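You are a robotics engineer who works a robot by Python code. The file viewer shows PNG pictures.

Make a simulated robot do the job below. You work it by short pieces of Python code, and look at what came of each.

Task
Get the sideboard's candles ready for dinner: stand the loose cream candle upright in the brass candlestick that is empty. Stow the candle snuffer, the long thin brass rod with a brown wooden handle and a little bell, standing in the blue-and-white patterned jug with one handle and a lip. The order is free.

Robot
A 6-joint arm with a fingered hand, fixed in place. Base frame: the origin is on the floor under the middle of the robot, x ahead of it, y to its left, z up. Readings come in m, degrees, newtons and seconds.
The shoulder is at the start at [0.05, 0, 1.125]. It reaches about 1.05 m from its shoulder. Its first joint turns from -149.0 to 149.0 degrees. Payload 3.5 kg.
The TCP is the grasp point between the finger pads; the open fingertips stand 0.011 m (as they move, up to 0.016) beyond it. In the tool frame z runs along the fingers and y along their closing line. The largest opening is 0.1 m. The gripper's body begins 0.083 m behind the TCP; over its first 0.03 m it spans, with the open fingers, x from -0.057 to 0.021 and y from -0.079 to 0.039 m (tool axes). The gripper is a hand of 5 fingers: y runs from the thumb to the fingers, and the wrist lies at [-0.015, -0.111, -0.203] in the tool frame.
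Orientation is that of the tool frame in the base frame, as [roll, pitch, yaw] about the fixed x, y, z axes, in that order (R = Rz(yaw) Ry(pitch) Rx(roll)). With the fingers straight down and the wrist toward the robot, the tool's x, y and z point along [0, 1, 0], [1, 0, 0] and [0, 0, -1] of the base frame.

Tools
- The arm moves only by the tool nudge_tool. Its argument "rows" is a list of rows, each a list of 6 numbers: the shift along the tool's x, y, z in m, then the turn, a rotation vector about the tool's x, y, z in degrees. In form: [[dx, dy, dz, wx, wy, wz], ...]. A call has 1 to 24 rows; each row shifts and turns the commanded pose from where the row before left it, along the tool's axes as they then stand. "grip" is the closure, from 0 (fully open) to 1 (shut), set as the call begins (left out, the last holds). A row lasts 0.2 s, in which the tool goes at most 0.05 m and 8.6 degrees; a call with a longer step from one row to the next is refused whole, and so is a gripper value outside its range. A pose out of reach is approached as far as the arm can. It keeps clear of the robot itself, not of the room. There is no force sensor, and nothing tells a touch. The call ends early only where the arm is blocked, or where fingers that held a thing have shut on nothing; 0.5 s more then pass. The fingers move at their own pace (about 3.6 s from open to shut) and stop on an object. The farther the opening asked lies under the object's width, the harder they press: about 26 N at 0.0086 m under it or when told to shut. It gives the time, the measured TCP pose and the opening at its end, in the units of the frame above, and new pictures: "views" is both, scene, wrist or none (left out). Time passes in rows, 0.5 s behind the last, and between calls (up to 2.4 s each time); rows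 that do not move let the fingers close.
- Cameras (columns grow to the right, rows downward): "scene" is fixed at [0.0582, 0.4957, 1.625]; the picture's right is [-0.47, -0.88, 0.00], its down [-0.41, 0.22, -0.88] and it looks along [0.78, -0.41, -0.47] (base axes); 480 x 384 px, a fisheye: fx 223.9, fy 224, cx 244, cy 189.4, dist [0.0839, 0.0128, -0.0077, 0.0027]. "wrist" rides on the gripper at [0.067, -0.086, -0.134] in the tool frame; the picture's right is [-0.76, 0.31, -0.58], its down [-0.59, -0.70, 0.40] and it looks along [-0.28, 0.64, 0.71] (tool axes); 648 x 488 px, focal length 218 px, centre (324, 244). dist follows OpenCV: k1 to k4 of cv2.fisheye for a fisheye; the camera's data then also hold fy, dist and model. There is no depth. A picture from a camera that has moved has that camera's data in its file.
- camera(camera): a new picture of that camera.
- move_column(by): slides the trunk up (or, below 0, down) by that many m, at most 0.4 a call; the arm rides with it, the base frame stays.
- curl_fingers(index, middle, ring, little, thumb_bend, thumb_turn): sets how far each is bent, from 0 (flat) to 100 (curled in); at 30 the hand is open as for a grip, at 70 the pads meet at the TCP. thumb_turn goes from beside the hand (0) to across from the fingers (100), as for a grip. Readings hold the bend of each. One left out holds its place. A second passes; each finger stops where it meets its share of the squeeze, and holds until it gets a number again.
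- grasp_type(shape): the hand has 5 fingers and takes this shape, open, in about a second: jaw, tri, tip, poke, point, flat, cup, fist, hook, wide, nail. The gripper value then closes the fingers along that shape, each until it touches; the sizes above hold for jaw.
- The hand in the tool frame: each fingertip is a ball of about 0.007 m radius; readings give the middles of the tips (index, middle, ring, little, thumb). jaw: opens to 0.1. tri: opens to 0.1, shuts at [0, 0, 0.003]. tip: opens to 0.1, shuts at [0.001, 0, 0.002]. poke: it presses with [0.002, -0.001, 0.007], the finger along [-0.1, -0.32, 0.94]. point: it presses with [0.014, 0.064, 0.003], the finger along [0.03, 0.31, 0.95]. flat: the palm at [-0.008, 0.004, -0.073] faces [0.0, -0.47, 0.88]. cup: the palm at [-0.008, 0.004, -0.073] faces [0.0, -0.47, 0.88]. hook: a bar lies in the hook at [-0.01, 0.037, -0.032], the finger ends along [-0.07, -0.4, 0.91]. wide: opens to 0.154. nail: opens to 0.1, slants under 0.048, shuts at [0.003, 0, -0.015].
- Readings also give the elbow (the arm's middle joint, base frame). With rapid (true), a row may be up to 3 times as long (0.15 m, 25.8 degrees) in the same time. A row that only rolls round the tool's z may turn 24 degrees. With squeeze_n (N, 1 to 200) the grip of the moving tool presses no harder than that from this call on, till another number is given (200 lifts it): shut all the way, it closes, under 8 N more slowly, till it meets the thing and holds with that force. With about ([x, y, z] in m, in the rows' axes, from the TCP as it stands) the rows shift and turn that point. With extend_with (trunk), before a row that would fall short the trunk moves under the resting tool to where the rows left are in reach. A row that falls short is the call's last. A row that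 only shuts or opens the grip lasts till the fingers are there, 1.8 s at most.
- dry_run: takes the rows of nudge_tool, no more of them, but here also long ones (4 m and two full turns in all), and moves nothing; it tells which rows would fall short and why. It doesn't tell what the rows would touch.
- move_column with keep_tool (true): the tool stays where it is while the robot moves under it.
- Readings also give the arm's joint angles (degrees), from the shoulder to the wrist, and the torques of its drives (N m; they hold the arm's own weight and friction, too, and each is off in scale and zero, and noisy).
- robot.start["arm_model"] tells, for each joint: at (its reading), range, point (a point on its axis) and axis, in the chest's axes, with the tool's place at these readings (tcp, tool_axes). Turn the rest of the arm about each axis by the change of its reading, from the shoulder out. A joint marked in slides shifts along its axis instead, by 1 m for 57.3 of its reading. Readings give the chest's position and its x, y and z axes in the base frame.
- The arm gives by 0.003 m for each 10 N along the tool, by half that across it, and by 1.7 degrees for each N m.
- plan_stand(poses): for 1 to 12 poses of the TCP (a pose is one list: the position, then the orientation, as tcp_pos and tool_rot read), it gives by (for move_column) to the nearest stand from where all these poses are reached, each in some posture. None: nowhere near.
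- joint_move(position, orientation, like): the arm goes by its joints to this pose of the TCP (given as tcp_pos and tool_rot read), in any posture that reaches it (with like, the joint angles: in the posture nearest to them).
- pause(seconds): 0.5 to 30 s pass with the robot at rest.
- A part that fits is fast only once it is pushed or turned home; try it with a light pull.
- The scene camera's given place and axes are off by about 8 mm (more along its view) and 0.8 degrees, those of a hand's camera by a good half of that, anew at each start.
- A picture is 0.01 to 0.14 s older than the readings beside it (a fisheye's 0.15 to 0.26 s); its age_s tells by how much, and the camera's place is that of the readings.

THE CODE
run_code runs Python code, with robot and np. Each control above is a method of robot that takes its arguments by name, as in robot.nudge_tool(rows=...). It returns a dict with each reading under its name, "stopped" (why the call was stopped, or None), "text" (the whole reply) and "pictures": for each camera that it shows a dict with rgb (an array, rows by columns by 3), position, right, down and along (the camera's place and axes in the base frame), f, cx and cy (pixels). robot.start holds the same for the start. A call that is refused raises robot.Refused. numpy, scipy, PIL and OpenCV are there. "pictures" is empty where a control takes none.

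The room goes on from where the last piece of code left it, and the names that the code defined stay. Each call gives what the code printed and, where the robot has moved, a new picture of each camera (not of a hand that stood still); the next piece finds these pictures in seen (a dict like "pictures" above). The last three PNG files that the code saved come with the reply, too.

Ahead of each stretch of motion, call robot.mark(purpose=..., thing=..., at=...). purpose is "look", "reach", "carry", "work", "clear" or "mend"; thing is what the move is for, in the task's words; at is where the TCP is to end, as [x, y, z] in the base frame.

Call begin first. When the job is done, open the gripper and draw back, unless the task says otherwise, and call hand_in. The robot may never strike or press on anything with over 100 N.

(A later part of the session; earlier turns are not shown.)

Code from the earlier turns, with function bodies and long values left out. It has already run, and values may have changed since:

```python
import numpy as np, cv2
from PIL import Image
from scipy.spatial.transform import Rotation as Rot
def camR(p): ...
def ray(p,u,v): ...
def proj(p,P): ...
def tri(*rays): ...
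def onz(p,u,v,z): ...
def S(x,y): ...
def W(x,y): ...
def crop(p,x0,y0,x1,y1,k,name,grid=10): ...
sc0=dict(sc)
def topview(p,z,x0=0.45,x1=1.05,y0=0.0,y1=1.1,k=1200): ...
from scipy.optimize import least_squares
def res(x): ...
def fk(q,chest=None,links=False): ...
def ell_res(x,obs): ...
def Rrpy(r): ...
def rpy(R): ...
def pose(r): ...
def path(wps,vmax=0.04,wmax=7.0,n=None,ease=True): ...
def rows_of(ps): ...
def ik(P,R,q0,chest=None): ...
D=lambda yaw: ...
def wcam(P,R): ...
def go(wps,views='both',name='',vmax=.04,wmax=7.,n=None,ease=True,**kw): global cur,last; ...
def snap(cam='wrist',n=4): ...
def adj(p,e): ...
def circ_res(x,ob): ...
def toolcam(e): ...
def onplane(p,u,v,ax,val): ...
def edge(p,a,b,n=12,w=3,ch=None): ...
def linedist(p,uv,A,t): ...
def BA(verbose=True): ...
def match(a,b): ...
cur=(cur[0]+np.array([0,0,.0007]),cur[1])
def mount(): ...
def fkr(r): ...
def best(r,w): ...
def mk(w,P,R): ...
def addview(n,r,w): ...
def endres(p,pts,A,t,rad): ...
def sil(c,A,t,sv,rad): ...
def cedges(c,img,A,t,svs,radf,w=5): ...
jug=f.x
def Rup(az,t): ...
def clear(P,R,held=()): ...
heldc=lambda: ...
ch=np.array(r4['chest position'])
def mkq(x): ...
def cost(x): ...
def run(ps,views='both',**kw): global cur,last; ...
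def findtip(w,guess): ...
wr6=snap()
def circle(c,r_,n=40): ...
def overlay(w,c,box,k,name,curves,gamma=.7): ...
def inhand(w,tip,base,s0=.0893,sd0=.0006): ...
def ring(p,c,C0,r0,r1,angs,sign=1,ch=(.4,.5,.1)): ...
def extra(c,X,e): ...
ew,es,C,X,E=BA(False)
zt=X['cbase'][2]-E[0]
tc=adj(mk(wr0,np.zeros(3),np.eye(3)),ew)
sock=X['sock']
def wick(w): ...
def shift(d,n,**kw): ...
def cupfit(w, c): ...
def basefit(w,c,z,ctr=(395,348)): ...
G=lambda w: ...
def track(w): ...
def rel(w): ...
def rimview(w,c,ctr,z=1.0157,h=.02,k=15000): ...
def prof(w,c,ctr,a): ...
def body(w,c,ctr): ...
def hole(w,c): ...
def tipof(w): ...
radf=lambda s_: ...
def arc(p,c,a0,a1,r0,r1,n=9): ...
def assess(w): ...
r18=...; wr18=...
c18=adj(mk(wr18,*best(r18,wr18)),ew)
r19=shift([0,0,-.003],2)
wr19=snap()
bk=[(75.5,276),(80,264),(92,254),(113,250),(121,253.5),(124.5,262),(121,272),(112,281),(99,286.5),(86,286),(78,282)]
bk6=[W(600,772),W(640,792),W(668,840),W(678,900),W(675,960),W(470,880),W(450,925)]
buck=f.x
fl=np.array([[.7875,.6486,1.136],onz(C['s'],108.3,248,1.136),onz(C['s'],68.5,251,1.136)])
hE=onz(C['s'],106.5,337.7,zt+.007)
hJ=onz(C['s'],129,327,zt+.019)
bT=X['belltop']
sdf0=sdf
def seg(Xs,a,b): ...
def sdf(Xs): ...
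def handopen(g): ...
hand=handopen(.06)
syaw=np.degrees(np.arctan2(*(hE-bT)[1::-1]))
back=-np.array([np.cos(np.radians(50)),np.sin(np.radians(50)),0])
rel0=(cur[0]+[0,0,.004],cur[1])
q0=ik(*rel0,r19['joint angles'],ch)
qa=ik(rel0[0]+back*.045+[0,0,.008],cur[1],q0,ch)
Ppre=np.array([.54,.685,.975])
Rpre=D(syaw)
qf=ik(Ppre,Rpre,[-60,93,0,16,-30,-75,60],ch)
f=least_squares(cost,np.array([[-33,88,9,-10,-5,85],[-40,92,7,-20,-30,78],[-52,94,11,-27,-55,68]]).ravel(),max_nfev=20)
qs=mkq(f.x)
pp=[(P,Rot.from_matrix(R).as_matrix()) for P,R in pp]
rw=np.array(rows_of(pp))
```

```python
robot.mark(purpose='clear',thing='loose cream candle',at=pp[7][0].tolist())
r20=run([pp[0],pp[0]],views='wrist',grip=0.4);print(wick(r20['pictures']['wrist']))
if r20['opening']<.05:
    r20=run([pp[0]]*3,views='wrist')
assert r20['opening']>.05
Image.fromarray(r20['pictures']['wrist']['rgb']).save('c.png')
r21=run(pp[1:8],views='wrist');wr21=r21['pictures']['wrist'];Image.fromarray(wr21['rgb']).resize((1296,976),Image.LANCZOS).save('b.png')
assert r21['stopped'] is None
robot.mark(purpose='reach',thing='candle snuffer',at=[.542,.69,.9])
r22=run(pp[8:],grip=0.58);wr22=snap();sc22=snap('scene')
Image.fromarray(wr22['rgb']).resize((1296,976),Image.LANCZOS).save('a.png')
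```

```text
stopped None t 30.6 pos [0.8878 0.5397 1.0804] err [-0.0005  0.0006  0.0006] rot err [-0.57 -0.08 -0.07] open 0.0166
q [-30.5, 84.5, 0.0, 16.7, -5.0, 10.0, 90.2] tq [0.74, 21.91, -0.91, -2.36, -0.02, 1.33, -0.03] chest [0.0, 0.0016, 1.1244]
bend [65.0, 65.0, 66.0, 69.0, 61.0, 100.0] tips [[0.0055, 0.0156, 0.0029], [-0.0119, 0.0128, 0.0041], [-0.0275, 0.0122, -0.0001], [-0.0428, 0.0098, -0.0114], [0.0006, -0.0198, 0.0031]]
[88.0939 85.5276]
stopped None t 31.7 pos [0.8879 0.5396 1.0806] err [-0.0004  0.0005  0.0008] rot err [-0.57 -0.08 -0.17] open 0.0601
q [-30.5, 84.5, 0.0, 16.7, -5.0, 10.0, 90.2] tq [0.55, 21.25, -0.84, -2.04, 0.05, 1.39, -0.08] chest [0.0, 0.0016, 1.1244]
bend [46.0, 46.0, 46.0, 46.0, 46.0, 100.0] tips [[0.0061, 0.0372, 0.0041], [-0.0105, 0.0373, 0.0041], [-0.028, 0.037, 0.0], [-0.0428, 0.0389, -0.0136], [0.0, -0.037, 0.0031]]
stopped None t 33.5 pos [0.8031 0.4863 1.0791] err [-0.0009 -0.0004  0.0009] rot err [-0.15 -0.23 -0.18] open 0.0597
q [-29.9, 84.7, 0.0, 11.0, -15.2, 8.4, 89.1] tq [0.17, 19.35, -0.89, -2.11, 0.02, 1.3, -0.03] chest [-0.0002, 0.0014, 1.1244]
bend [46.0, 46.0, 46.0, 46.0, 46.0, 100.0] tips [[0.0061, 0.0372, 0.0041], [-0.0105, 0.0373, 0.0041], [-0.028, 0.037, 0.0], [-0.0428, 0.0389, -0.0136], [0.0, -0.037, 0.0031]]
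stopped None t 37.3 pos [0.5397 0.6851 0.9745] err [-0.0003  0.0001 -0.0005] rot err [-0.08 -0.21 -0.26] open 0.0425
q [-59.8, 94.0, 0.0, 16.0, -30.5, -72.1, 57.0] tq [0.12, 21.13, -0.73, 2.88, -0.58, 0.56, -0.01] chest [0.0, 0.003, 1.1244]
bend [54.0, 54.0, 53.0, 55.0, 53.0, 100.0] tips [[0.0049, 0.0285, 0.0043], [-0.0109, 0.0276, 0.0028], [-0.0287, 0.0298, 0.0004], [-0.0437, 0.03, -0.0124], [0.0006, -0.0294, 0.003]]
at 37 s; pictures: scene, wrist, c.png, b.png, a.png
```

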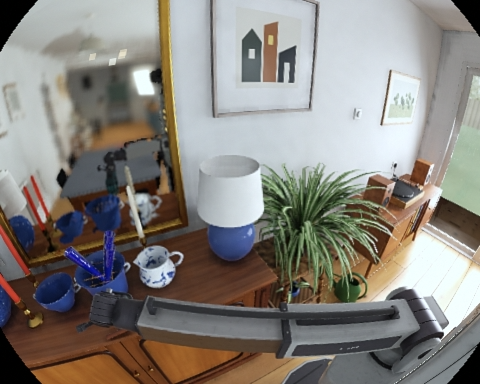

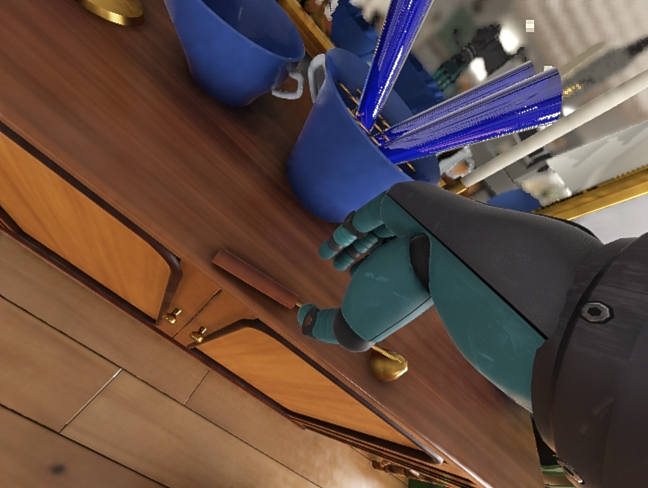

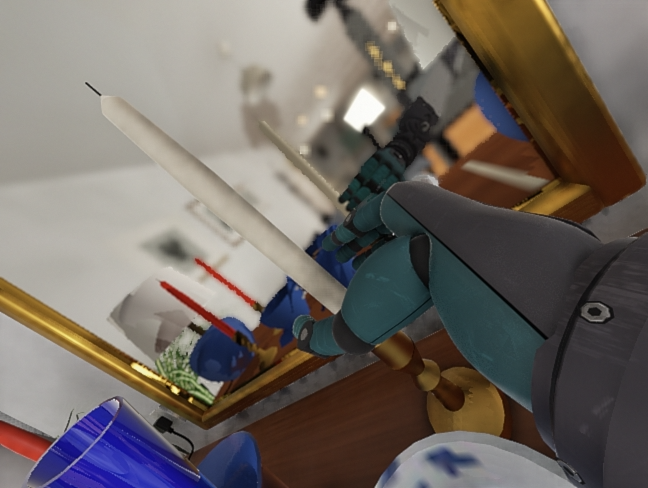

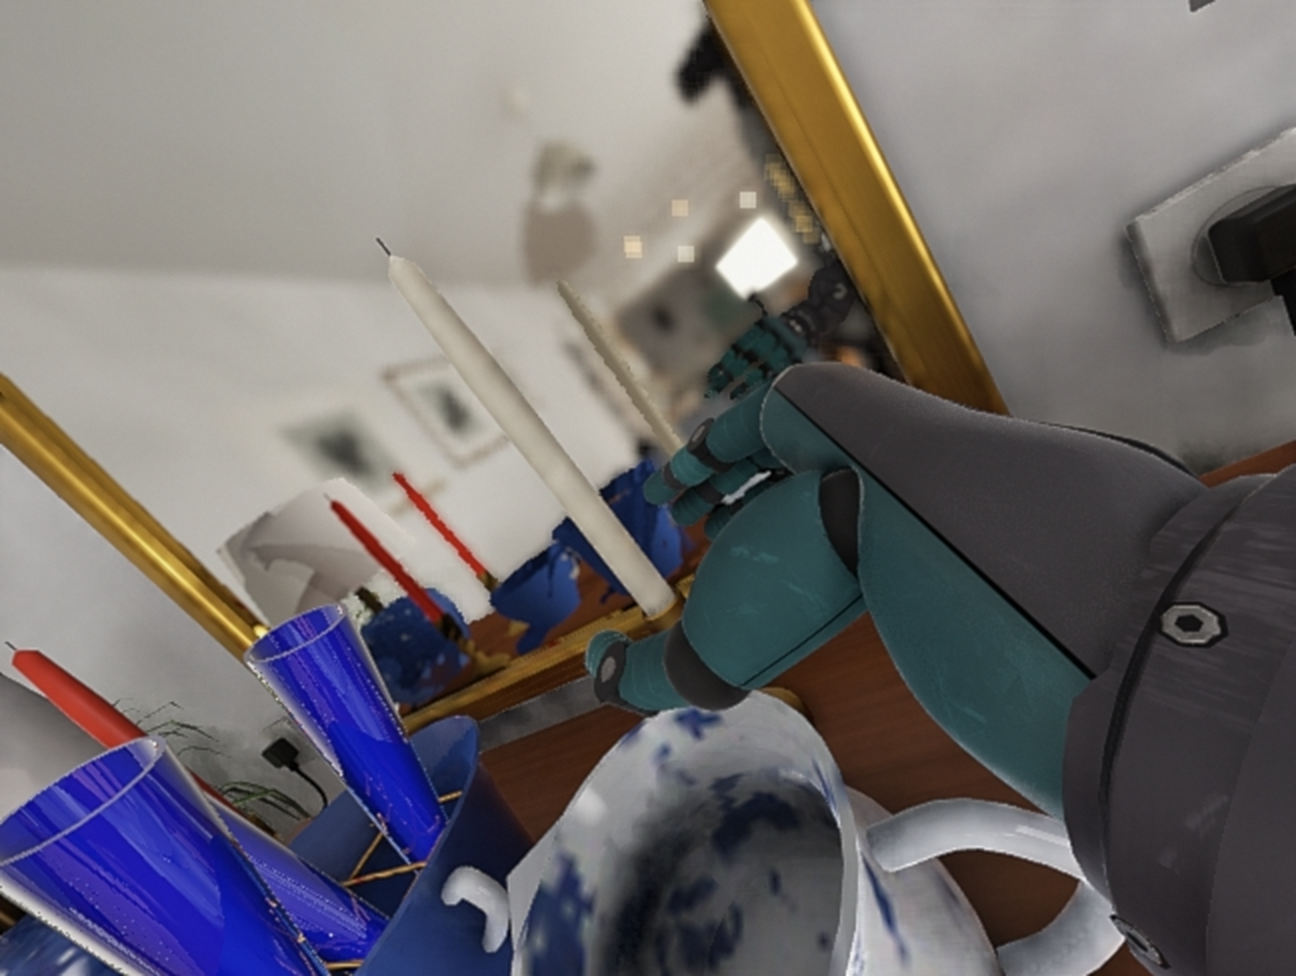

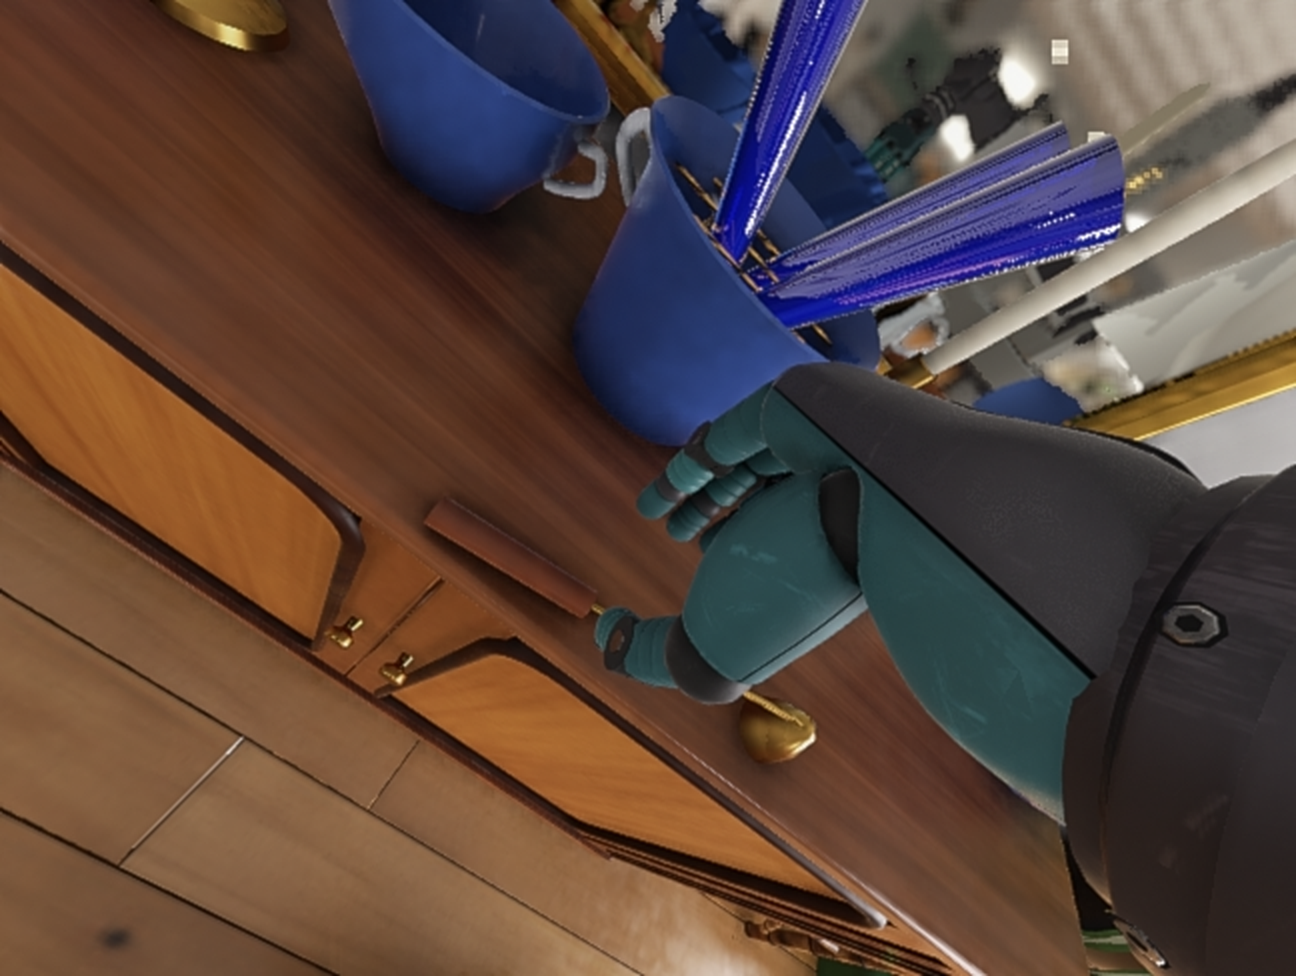

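```python
c22=adj(mk(wr22,*best(r22,wr22)),ew);c21=adj(mk(wr21,*best(r21,wr21)),ew);w20=r20['pictures']['wrist'];c20=adj(mk(w20,*best(r20,w20)),ew)
T,e_=tri(ray(c21,*W(391,257)),ray(c20,*tipof(w20)));print('candle tip',T,e_,'lean',np.degrees(np.arctan(np.hypot(*(T-sock)[:2])/(T-sock)[2])))
overlay(wr22,c22,(200,235,320,325),11,'a.png',[np.array([hE,hJ,bT])],gamma=.7)
overlay(wr22,c22,(355,335,420,390),16,'b.png',[np.array([hE,hJ,bT])],gamma=.7)
print('flute2',tri(ray(c21,*W(78,802)),ray(C['s'],108.3,248),ray(c22,*W(1120,187))))
print('flute1',tri(ray(c21,*W(298,635)),ray(C['s'],109,232.5),ray(C['w6'],244,380)))
print('edge',onz(c22,*W(200,385),zt),onz(c22,*W(600,685),zt))
```

```text
candle tip [0.882  0.5395 1.2578] [0.0007, 0.0007] lean 1.3095093032291119
flute2 (array([0.7091, 0.6508, 1.1345]), [0.0044, 0.004, 0.0052])
flute1 (array([0.7886, 0.6496, 1.1341]), [0.0014, 0.0028, 0.0016])
edge [0.5214 0.8632 0.884 ] [0.5241 0.6384 0.884 ]
at 37 s; pictures: a.png, b.png
```

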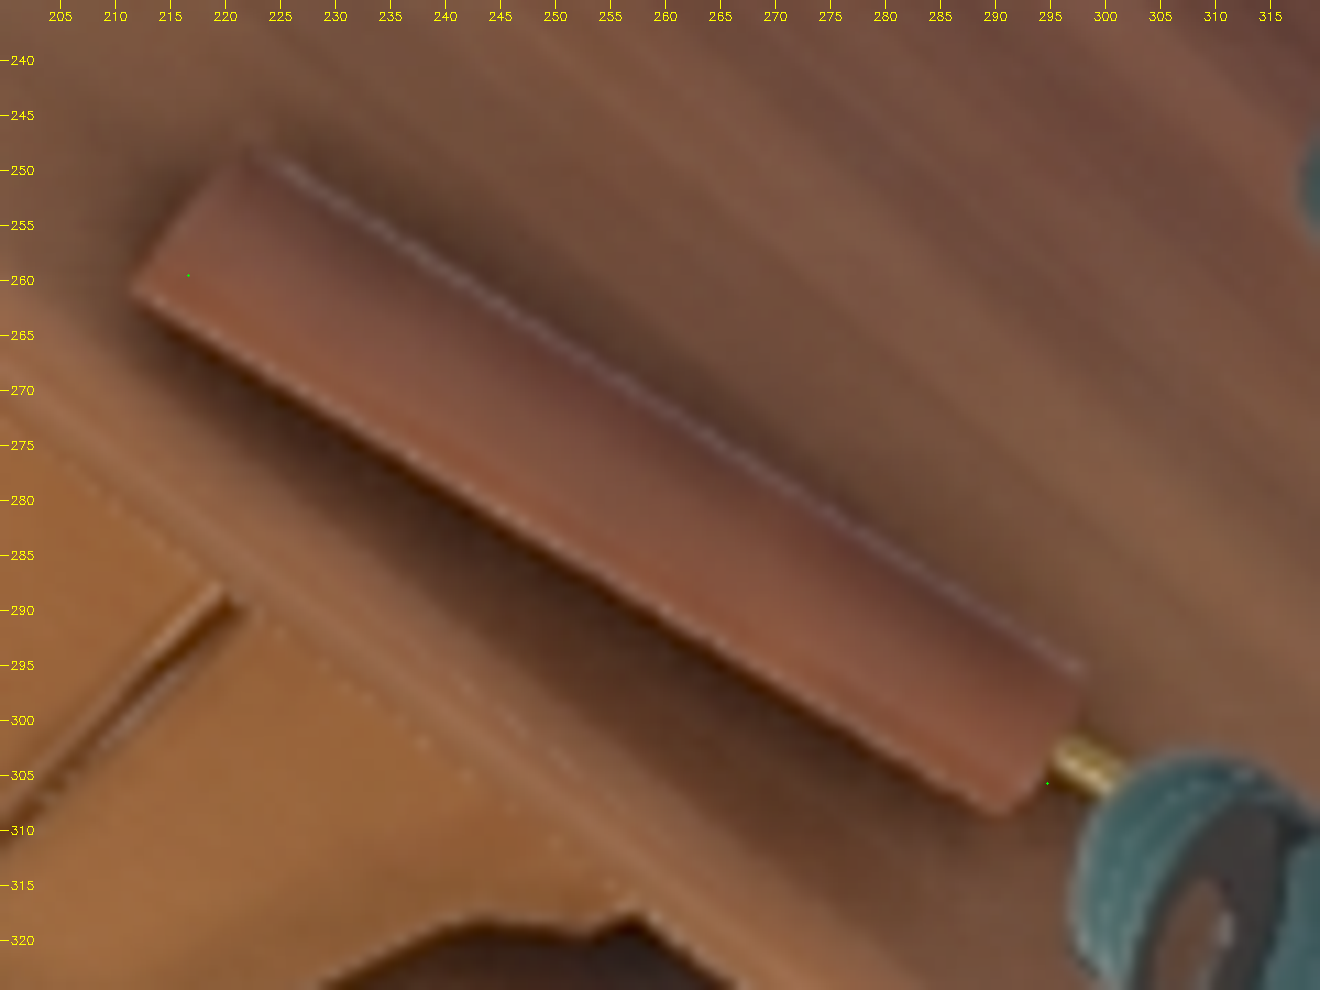

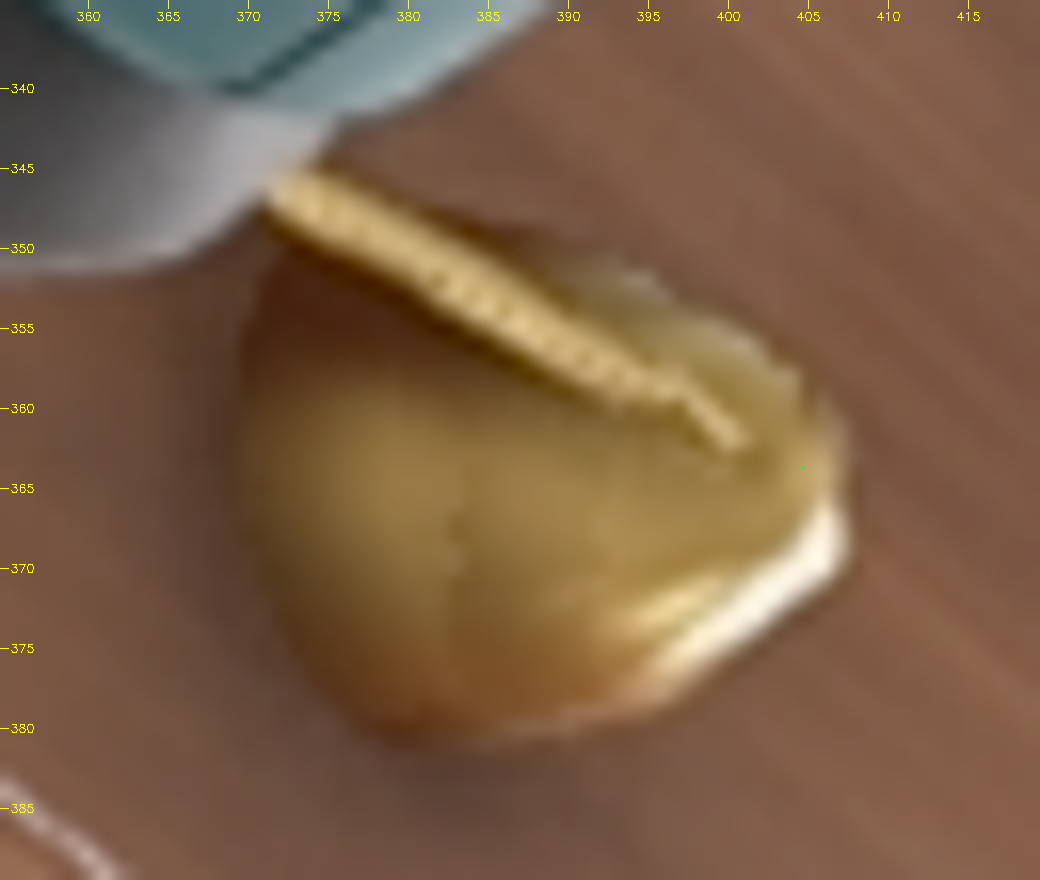

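```python
he=edge(wr22,(215,263.7),(286,306.5),ch=[1,0,0],w=2)+[np.array([228,250.3]),np.array([296,293.3])]
def sres(x):
    A=x[:3];B=x[3:6];t=(B-A)/np.linalg.norm(B-A)
    def sd(p,uv):
        o,d=ray(p,*uv);n=np.cross(d,t);return (o-A)@n/np.linalg.norm(n)
    return np.r_[(proj(c22,A)[0]-(217,254.5))/.7,(A[2]-zt-x[6])/.0007,[(linedist(c22,uv,A,t)-x[6])/.0005 for uv in he],[sd(c22,uv)/.0007 for uv in((374,347.5),(392,357.5),(298,304.3))],
      [sd(C['w1'],uv)/.001 for uv in((2,315.7),(55,312.3))],[sd(C['s'],uv)/.003 for uv in((130,326.3),(160,309.5))],(proj(C['w1'],B)[0]-(64.5,311.7))/1.5,(proj(c22,B)[0]-(401.5,363))/2]
f=least_squares(sres,np.r_[hE,bT,.007],x_scale=.001);print(f.x,f.cost,np.sqrt(np.diag(np.linalg.inv(f.jac.T@f.jac))))
hE=f.x[:3];bT=f.x[3:6];hr=f.x[6];st=(hE-bT)/np.linalg.norm(hE-bT);sL=np.linalg.norm(hE-bT)
hJ,_=tri(ray(c22,294,302),(hE,st));print('junction',hJ,np.linalg.norm(hJ-hE),'len',sL,'dir',st)
f=least_squares(lambda x:circ_res([x[0],x[1],zt+.003,x[2]],[(C['w1'],[(50,322),(56,332),(70,335.5),(86,330),(98,319),(100,309),(92,301),(78,299.5)]),(c22,[(369.3,361),(371,372),(378,380.5),(372,351.5)])]),[.56,.52,.02]);print('bell mouth',f.x)
```

```text
edge rms 0.04; [0.5385 0.761  0.8923 0.564  0.5246 0.918  0.0083] 10.565399698446795 [0.0004 0.0006 0.0007 0.0007 0.001  0.0019 0.0002]
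junction [0.5475 0.6724 0.9016] 0.08957004625862994 len 0.23922576994631797 dir [-0.1065  0.9885 -0.1075]
bell mouth [0.5646 0.5225 0.0199]
at 37 s; pictures: none, as the robot has not moved
```

```python
zx=np.array([0,0,-1.]);zx-=st*(zx@st);zx/=np.linalg.norm(zx);Rs=np.array([st,np.cross(zx,st),zx]).T
Ps=hJ+st*.034-zx*.0015;print(Ps,rpy(Rs))
hand=handopen(.042)
ps=path([cur,(Ps+[0,-.002,.03],Rs),(Ps,Rs)],vmax=.02)
print([clear(*p)['hand'][0] for p in ps])
robot.mark(purpose='reach',thing='candle snuffer',at=Ps.tolist())
r23=run(ps[1:]);wr23=snap();c23=adj(mk(wr23,*best(r23,wr23)),ew)
overlay(wr23,c23,(230,200,480,420),5,'a.png',[np.linspace(hE,bT,40)],gamma=.7)
```

```text
[0.5438 0.7062 0.8995] [180.       6.1704  96.1483]
[('bucket', 0.067), ('bucket', 0.067), ('table', 0.059), ('table', 0.042), ('table', 0.024), ('table', 0.009), ('table', 0.003)]
stopped None t 38.9 pos [0.5436 0.7071 0.8993] err [-0.0002  0.0009 -0.0002] rot err [-0.14  0.08  0.04] open 0.0425
q [-61.3, 88.5, 0.0, 18.2, -34.4, -72.9, 58.8] tq [0.46, 21.46, -0.76, -0.27, -0.61, 0.52, 0.05] chest [0.0, 0.0031, 1.1244]
bend [54.0, 54.0, 53.0, 55.0, 53.0, 100.0] tips [[0.0049, 0.0285, 0.0043], [-0.0109, 0.0276, 0.0028], [-0.0287, 0.0298, 0.0004], [-0.0437, 0.03, -0.0124], [0.0006, -0.0294, 0.003]]
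at 39 s; pictures: scene, wrist, a.png
```

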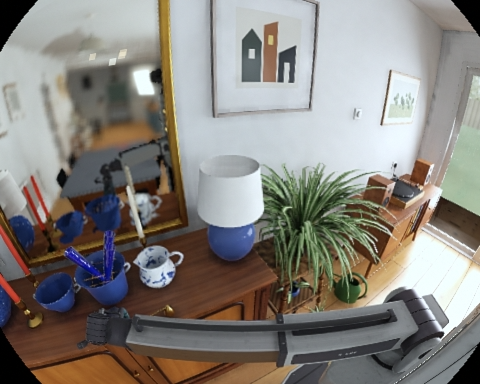

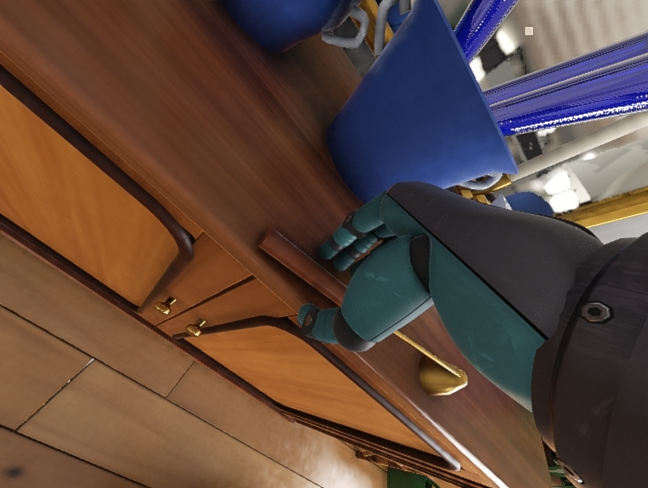

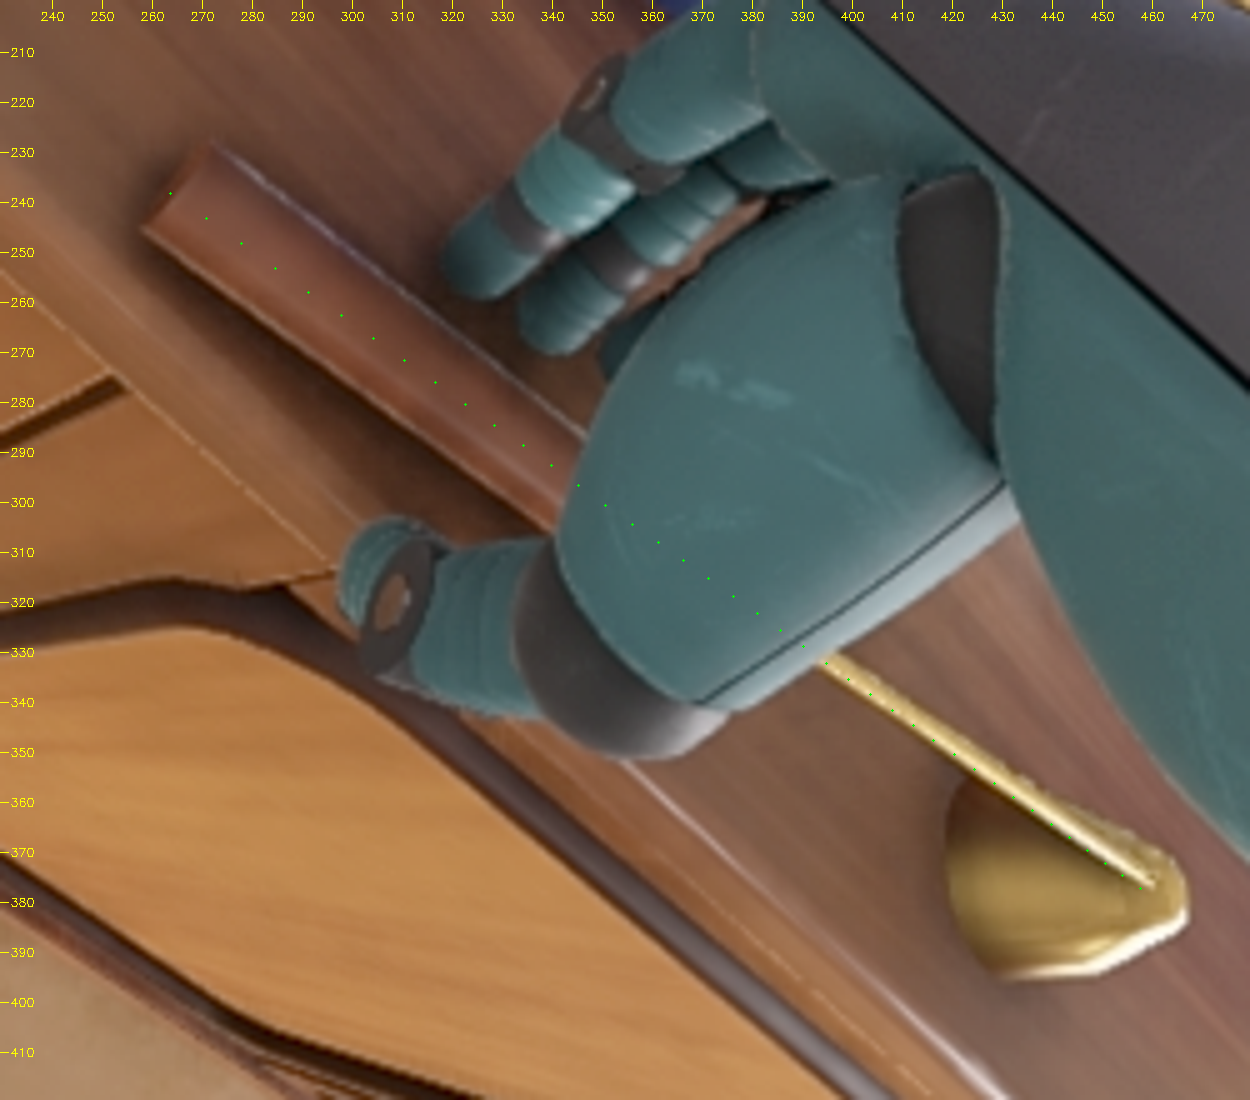

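```python
r24=robot.nudge_tool(rows=[[0]*6],grip=1.0,squeeze_n=22,views='both');print(r24['text'])
wr24=snap();c24=adj(mk(wr24,*best(r24,wr24)),ew)
overlay(wr24,c24,(230,200,480,420),5,'a.png',[np.linspace(hE,bT,40)],gamma=.7)
overlay(wr21,c21,(240,335,570,488),4,'b.png',[circle(jug[:3],jug[3],120),circle([*jug[:2],.98],.052,120)],gamma=.5)
overlay(wr6,C['w6'],(385,360,600,488),6,'c.png',[circle(jug[:3],jug[3],120),circle([*jug[:2],.98],.052,120),circle([*jug[:2],.892],.045,60)],gamma=.5)
```

```text
t: 41.2
tcp_pos: [0.5436, 0.707, 0.8992]
tool_rot: [-179.8, 6.3, 96.2]
opening: 0.011
shape: jaw
bend: [64.0, 66.0, 69.0, 68.0, 67.0, 100.0]
fingertips: [[0.0038, 0.0152, 0.0042], [-0.0119, 0.0121, 0.0036], [-0.0268, 0.0101, 0.0005], [-0.0427, 0.0099, -0.0101], [0.0015, -0.0112, 0.0026]]
joint angles: [-61.3, 88.5, 0.0, 18.2, -34.4, -72.9, 58.8]
joint torques: [0.36, 21.94, -0.92, -0.26, -0.66, 0.51, 0.02]
elbow: [0.3858, 0.6131, 1.1038]
joints allow a turn about the tool's z of: [10.0, -90.0]
trunk travel left (down, up): [-0.62, 0.09]
chest position: [0.0, 0.0031, 1.1244]
chest axes: [[1.0, 0.0, 0.0009], [0.0, 1.0, -0.0023], [-0.0009, 0.0023, 1.0]]
at 41 s; pictures: scene, wrist, a.png, b.png, c.png
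```

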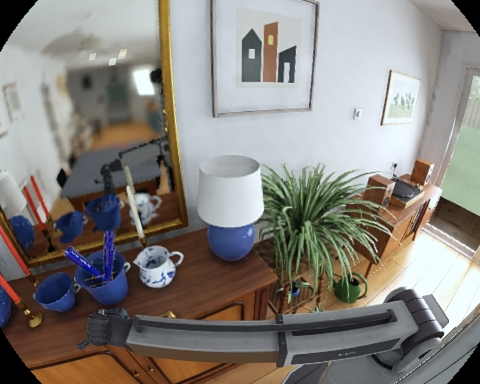

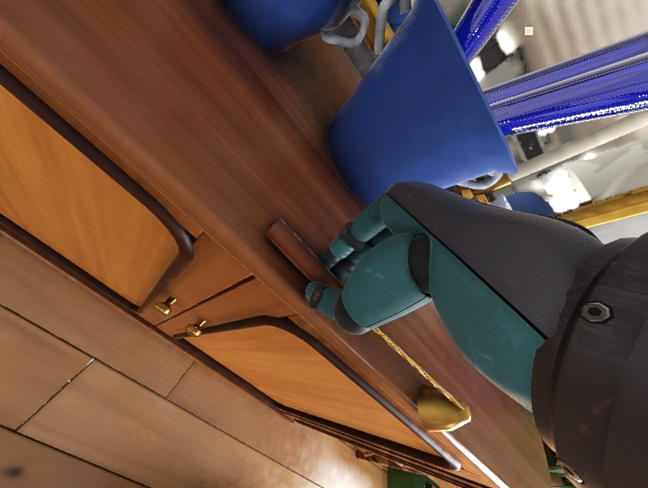

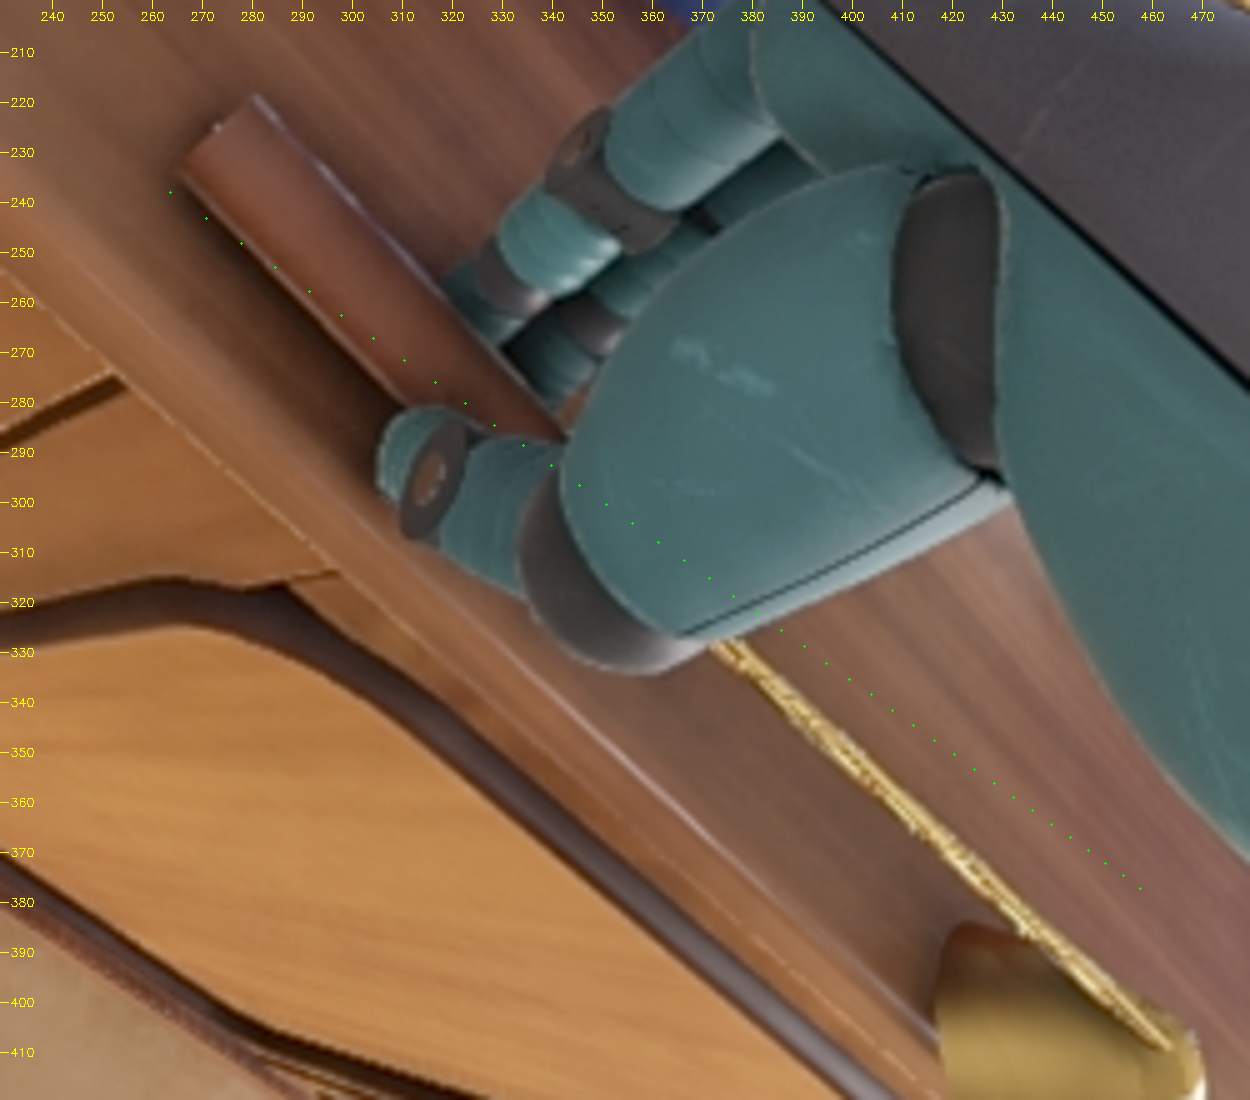

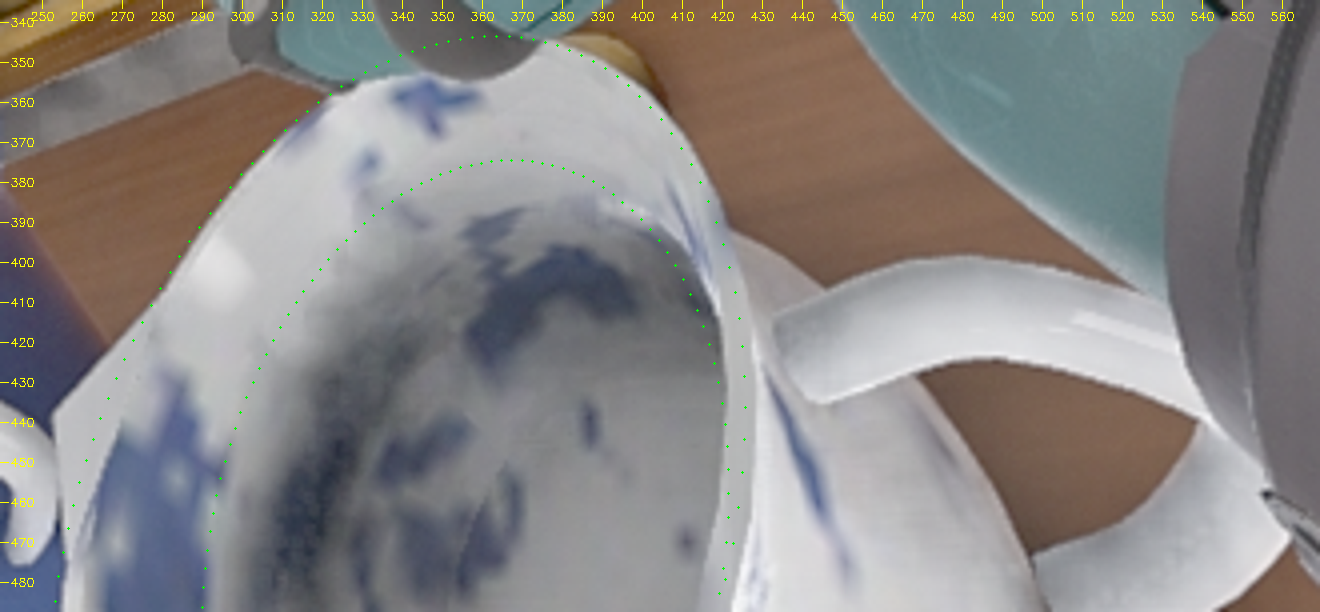

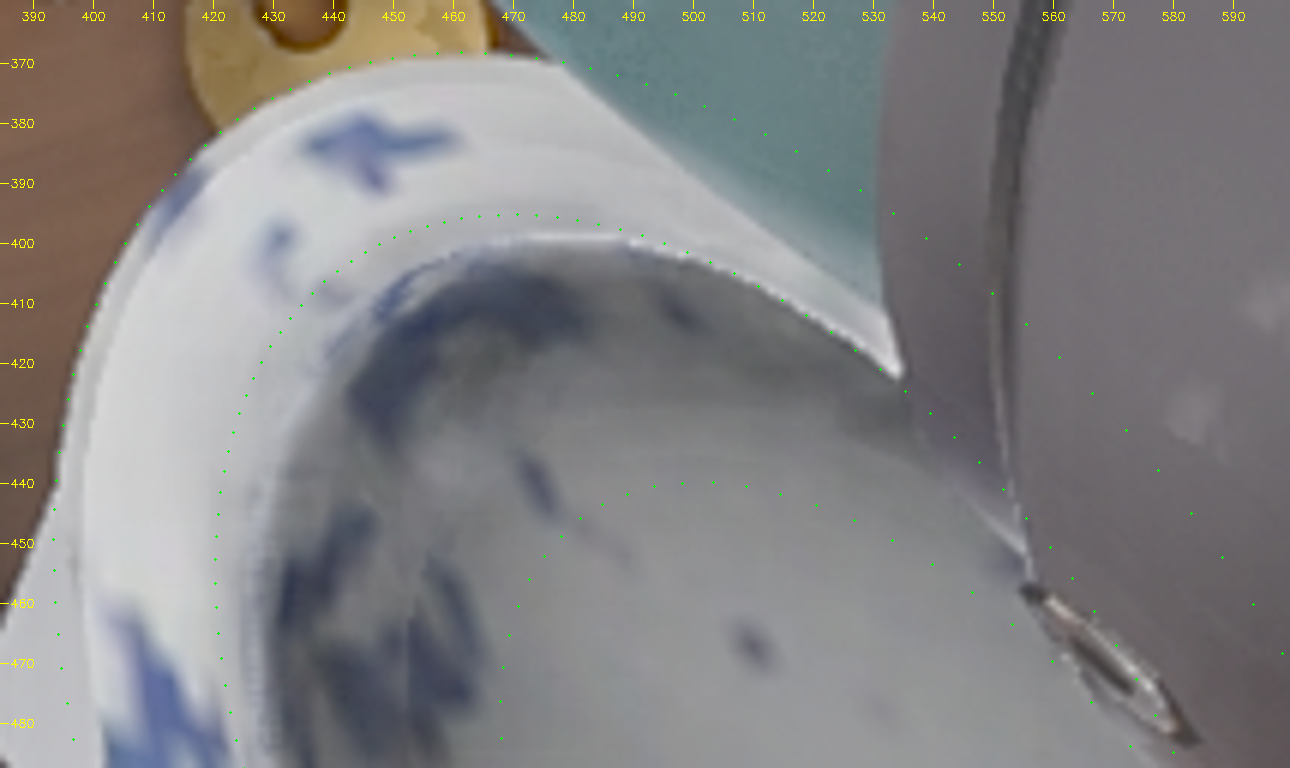

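```python
print('floor spot',tri(ray(C['w6'],509.5,467),ray(c21,411,470),ray(C['w1'],140,176.5)),tri(ray(C['w6'],474,440.5),ray(c21,387,440),ray(C['w1'],127.5,159)))
f=least_squares(circ_res,[.75,.52,.975,.05],args=([(C['w6'],[(430,445),(437,422),(455,405),(480,400),(505,405),(533,421),(430,475)]),(c21,[(385,387),(405,395),(417,412),(420.5,440),(418,470)]),(C['w1'],[(65,140),(181,162),(170,143)])],));print('neck',f.x);neck=f.x
def snuf(endpx,bellpx,rodpx):
    def res(x):
        t=np.array([1,x[3],x[4]]);t/=np.linalg.norm(t);A=x[:3];M=A-t*A[0]/t[0]
        return np.r_[(proj(tc,A)[0]-endpx)/.8,(proj(tc,A-t*sL)[0]-bellpx)/1.5,linedist(tc,rodpx,A,t)/.0007,(M[2]-.002)/.001,(M[1]-.0015)/.001,(A[0]/t[0]-.0555)/.002]
    f=least_squares(res,[.055,.01,.002,.15,0],x_scale=[.001]*3+[.01]*2);t=np.array([1,*f.x[3:]]);t/=np.linalg.norm(t);print('end',f.x[:3],'dir',t,'cost',round(f.cost,1));return f.x[:3],t
sE,sd_=snuf((273,226),(462,408.5),(375,329))
def helds():
    m=np.array([0,0,1.])-sd_*sd_[2];m/=np.linalg.norm(m);B=sE-sd_*sL
    return [(sE-sd_*u,.009 if u<.09 else .003) for u in np.linspace(0,sL,10)]+[(B+m*.012,.018),(B+m*.028,.022)]
def Rlean(azl,lean):
    # rod leans toward azimuth azl, the bell's mouth faces the other way
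    m=np.array([0,0,1.])-sd_*sd_[2];m/=np.linalg.norm(m);H=np.array([np.cos(np.radians(azl)),np.sin(np.radians(azl)),0]);l=np.radians(lean);Z=np.array([0,0,1.])
    U=Z*np.cos(l)+H*np.sin(l);M=-H*np.cos(l)+Z*np.sin(l)
    return np.array([U,M,np.cross(U,M)]).T@np.array([sd_,m,np.cross(sd_,m)]),sE-sd_*(sL+.02)+m*.035
hand=handopen(.055)
for azl in(215,230,245,260):
  for lean in(0,13):
    R,low=Rlean(azl,lean);P=np.array([*jug[:2],.892 if lean else 1.04])-R@low
    print(azl,lean,P,ik(P,R,[-33,90,0,10,-10,20 if lean else -10,90],ch).round(0),clear(P,R))
```

```text
floor spot (array([0.7758, 0.5166, 0.8893]), [0.0007, 0.0008, 0.0005]) (array([0.8002, 0.5383, 0.8903]), [0.0011, 0.001, 0.0005])
neck [0.7484 0.5174 0.9771 0.05  ]
end [0.0546 0.0131 0.0011] dir [0.9839 0.1784 0.0066] cost 6.2
215 0 [0.7195 0.5016 1.2431] [-47.  97.   0.  10. -92. -48. 168.] {'hand': [('flutes', 0.124), ('shade', 0.135)]}
215 13 [0.6828 0.4759 1.0819] [-47.  79.   0.   8.  61.  57.  26.] {'hand': [('jug', 0.041), ('handle', 0.054)]}
230 0 [0.7252 0.4942 1.2431] [-41.  98.   0.   8. -89. -28. 168.] {'hand': [('shade', 0.11), ('candle', 0.128)]}
230 13 [0.6964 0.4599 1.0819] [-41.  78.   0.   7.  46.  41.  43.] {'hand': [('jug', 0.041), ('handle', 0.042)]}
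245 0 [0.7326 0.4885 1.2431] [-35.  98.   0.   8. -79.  -7. 161.] {'hand': [('shade', 0.09), ('candle', 0.117)]}
245 13 [0.7137 0.4479 1.0819] [-33.  78.   0.   7.  13.  29.  77.] {'hand': [('handle', 0.036), ('jug', 0.041)]}
260 0 [0.7413 0.4849 1.2431] [-29.  97.   0.   9.  87. -15.  -3.] {'hand': [('shade', 0.034), ('candle', 0.105)]}
260 13 [0.7335 0.4408 1.0819] [-27.  79.   0.   8. -28.  32. 119.] {'hand': [('handle', 0.038), ('jug', 0.041)]}
at 41 s; pictures: none, as the robot has not moved
```

```python
jc=np.array([.7492,.518])
def qfor(lowpos,lean,azl=248,j4=0):
    H=np.array([np.cos(np.radians(azl)),np.sin(np.radians(azl)),0]);U=np.array([0,0,1.])*np.cos(np.radians(lean))+H*np.sin(np.radians(lean));low=Rlean(azl,lean)[1]
    mq=lambda x:np.array([x[0],x[1],0,x[2],j4,x[3],x[4]])
    def res(x):
        P,R=fk(mq(x),ch);return np.r_[P+R@low-lowpos,.3*(R@sd_-U)]
    return mq(least_squares(res,[-33,90,8,10,90]).x)
hand=handopen(.016);HB=hand+helds();Bc=np.array([c for c,_ in HB]);Br=np.array([r_ for _,r_ in HB])
q0=ik(*cur,r24['joint angles'],ch);qa=ik(cur[0]+[0,-.004,.045],cur[1],q0,ch);qf=qfor(np.array([*jc+[.003,.008],1.045]),8);print(q0,qa,qf)
tk=[0,3,7,11,15,19];ta=np.r_[0,.5,1.5,2.7,np.arange(4,17),17.1,18,18.7,19]
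f=least_squares(cost,np.array([[-55,96,13,-27,-58,65],[-47,99,9,-18,-35,72],[-39,99,7,-8,-12,80]]).ravel(),max_nfev=20)
qs=mkq(f.x);pp=[fk(q_,ch) for q_ in qs];pp=[(P,Rot.from_matrix(R).as_matrix()) for P,R in pp]
for q_,(P,R) in zip(qs,pp): print(P.round(3),q_[3:].round(),(P+R@(sE-sd_*sL)).round(3),clear(P,R,helds()))
rw=np.array(rows_of(pp));print(np.linalg.norm(rw[:,:3],axis=1).max(),np.linalg.norm(rw[:,3:],axis=1).max())
print(robot.dry_run(rows=rows_of(pp))['text'])
```

```text
[-61.3733  88.4346   0.      18.2384 -34.6463 -72.8831  59.0072] [-61.2352  91.6721   0.      18.0396 -34.096  -75.4776  56.9893] [-32.2534  94.9818   0.       7.0573   0.       8.0077  86.6763]
[0.544 0.706 0.899] [ 18. -35. -73.  59.] [0.534 0.524 0.919] {'hand': [('table', 0.003), ('bucket', 0.073)], 'held': [('table', -0.014), ('bucket', 0.116)]}
[0.543 0.703 0.907] [ 18. -35. -74.  58.] [0.533 0.522 0.929] {'hand': [('table', 0.01), ('bucket', 0.072)], 'held': [('table', -0.005), ('bucket', 0.115)]}
[0.543 0.701 0.922] [ 18. -34. -75.  57.] [0.533 0.52  0.945] {'hand': [('table', 0.025), ('bucket', 0.069)], 'held': [('table', 0.011), ('bucket', 0.113)]}
[0.544 0.702 0.94 ] [ 18. -34. -75.  57.] [0.533 0.52  0.961] {'hand': [('table', 0.043), ('bucket', 0.065)], 'held': [('table', 0.027), ('bucket', 0.108)]}
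[0.547 0.701 0.96 ] [ 18. -34. -74.  57.] [0.536 0.518 0.973] {'hand': [('bucket', 0.063), ('table', 0.063)], 'held': [('table', 0.039), ('bucket', 0.1)]}
[0.553 0.696 0.978] [ 17. -33. -71.  59.] [0.542 0.513 0.976] {'hand': [('bucket', 0.06), ('table', 0.08)], 'held': [('table', 0.042), ('bucket', 0.09)]}
[0.56  0.689 0.996] [ 16. -32. -67.  60.] [0.549 0.507 0.977] {'hand': [('bucket', 0.053), ('flutes', 0.093)], 'held': [('table', 0.043), ('bucket', 0.077)]}
[0.567 0.681 1.015] [ 14. -30. -63.  62.] [0.555 0.502 0.978] {'hand': [('bucket', 0.054), ('flutes', 0.084)], 'held': [('table', 0.044), ('bucket', 0.064)]}
[0.573 0.671 1.036] [ 13. -28. -58.  64.] [0.561 0.498 0.977] {'hand': [('bucket', 0.057), ('flutes', 0.076)], 'held': [('table', 0.044), ('bucket', 0.061)]}
[0.579 0.656 1.061] [ 11. -26. -51.  68.] [0.567 0.495 0.976] {'hand': [('bucket', 0.062), ('flutes', 0.072)], 'held': [('table', 0.045), ('bucket', 0.07)]}
[0.586 0.64  1.09 ] [ 10. -23. -44.  71.] [0.574 0.495 0.978] {'hand': [('flutes', 0.064), ('bucket', 0.078)], 'held': [('table', 0.05), ('jug', 0.076)]}
[0.594 0.624 1.119] [  9. -20. -37.  74.] [0.582 0.498 0.986] {'hand': [('flutes', 0.064), ('bucket', 0.099)], 'held': [('table', 0.061), ('jug', 0.067)]}
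[0.603 0.607 1.148] [  8. -18. -32.  77.] [0.59  0.502 0.998] {'hand': [('flutes', 0.063), ('bucket', 0.121)], 'held': [('jug', 0.061), ('flutes', 0.071)]}
[0.611 0.587 1.177] [  7. -15. -26.  80.] [0.599 0.504 1.014] {'hand': [('flutes', 0.075), ('bucket', 0.147)], 'held': [('jug', 0.059), ('flutes', 0.084)]}
[0.621 0.566 1.205] [  6. -13. -21.  83.] [0.61  0.505 1.033] {'hand': [('flutes', 0.094), ('jug', 0.168)], 'held': [('jug', 0.05), ('flutes', 0.099)]}
[0.635 0.547 1.231] [  6. -10. -15.  84.] [0.629 0.507 1.053] {'hand': [('flutes', 0.113), ('shade', 0.165)], 'held': [('jug', 0.044), ('bucket', 0.097)]}
[0.653 0.528 1.249] [  6.  -8. -10.  85.] [0.652 0.507 1.067] {'hand': [('flutes', 0.13), ('shade', 0.145)], 'held': [('jug', 0.044), ('bucket', 0.09)]}
[0.676 0.507 1.255] [ 6. -5. -3. 86.] [0.68  0.504 1.072] {'hand': [('shade', 0.12), ('flutes', 0.146)], 'held': [('jug', 0.046), ('bucket', 0.085)]}
[0.698 0.489 1.251] [ 6. -3.  2. 87.] [0.706 0.499 1.069] {'hand': [('shade', 0.098), ('flutes', 0.159)], 'held': [('jug', 0.045), ('handle', 0.084)]}
[0.717 0.474 1.245] [ 7. -1.  6. 87.] [0.729 0.494 1.063] {'hand': [('shade', 0.08), ('candle', 0.146)], 'held': [('jug', 0.041), ('handle', 0.071)]}
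[0.726 0.468 1.241] [ 7.  0.  8. 87.] [0.739 0.491 1.06 ] {'hand': [('shade', 0.072), ('candle', 0.141)], 'held': [('jug', 0.039), ('handle', 0.065)]}
0.03689112563768963 9.637786461405248
every row is in reach
fingertips at the last pose, as now bent (base frame): [[0.74, 0.466, 1.248], [0.74, 0.468, 1.233], [0.741, 0.467, 1.217], [0.741, 0.457, 1.2], [0.716, 0.474, 1.241]]
at 41 s; pictures: scene, wrist
```

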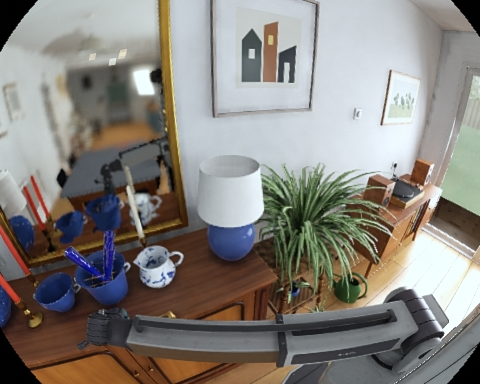

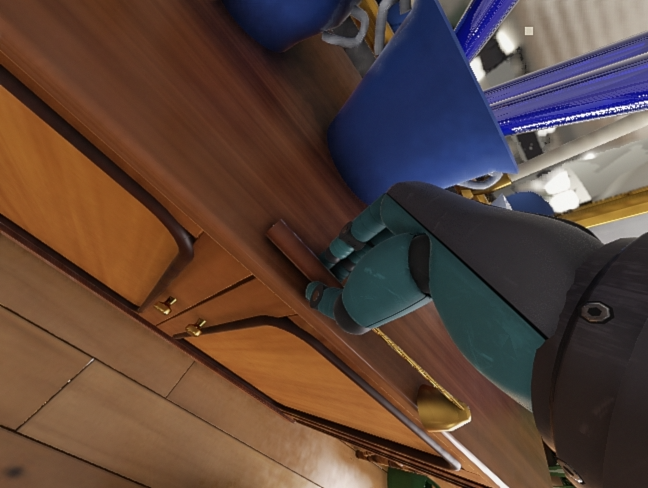

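```python
ta=np.r_[0,.5,1.5,2.7,3.3,np.linspace(4.1,17.6,18),18.25,18.75,19]
qs=mkq(f.x);pp=[fk(q_,ch) for q_ in qs];pp=[(P,Rot.from_matrix(R).as_matrix()) for P,R in pp]
rw=np.array(rows_of(pp));print(len(rw),np.linalg.norm(rw[:,:3],axis=1).max(),np.linalg.norm(rw[:,3:],axis=1).max())
robot.mark(purpose='carry',thing='candle snuffer',at=[.72,.452,1.08])
r25=run(pp[1:4]);wr25=snap()
overlay(wr25,tc,(240,200,490,450),5,'a.png',[np.linspace(sE,sE-sd_*sL,40)],gamma=.7)
```

```text
25 0.029364327894445496 7.640516244870646
stopped None t 42.7 pos [0.5425 0.7025 0.9398] err [-0.0011  0.0006 -0.0001] rot err [-0.03 -0.01  0.03] open 0.0083
q [-61.2, 91.4, 0.0, 18.0, -34.0, -75.5, 56.9] tq [0.41, 21.46, -0.92, 1.11, -0.72, 0.52, -0.01] chest [0.0, 0.0031, 1.1244]
bend [64.0, 66.0, 68.0, 68.0, 67.0, 100.0] tips [[0.0066, 0.014, 0.0045], [-0.0119, 0.0118, 0.0043], [-0.0268, 0.0101, 0.0005], [-0.0427, 0.0099, -0.0101], [0.0012, -0.0113, 0.0036]]
at 43 s; pictures: scene, wrist, a.png
```

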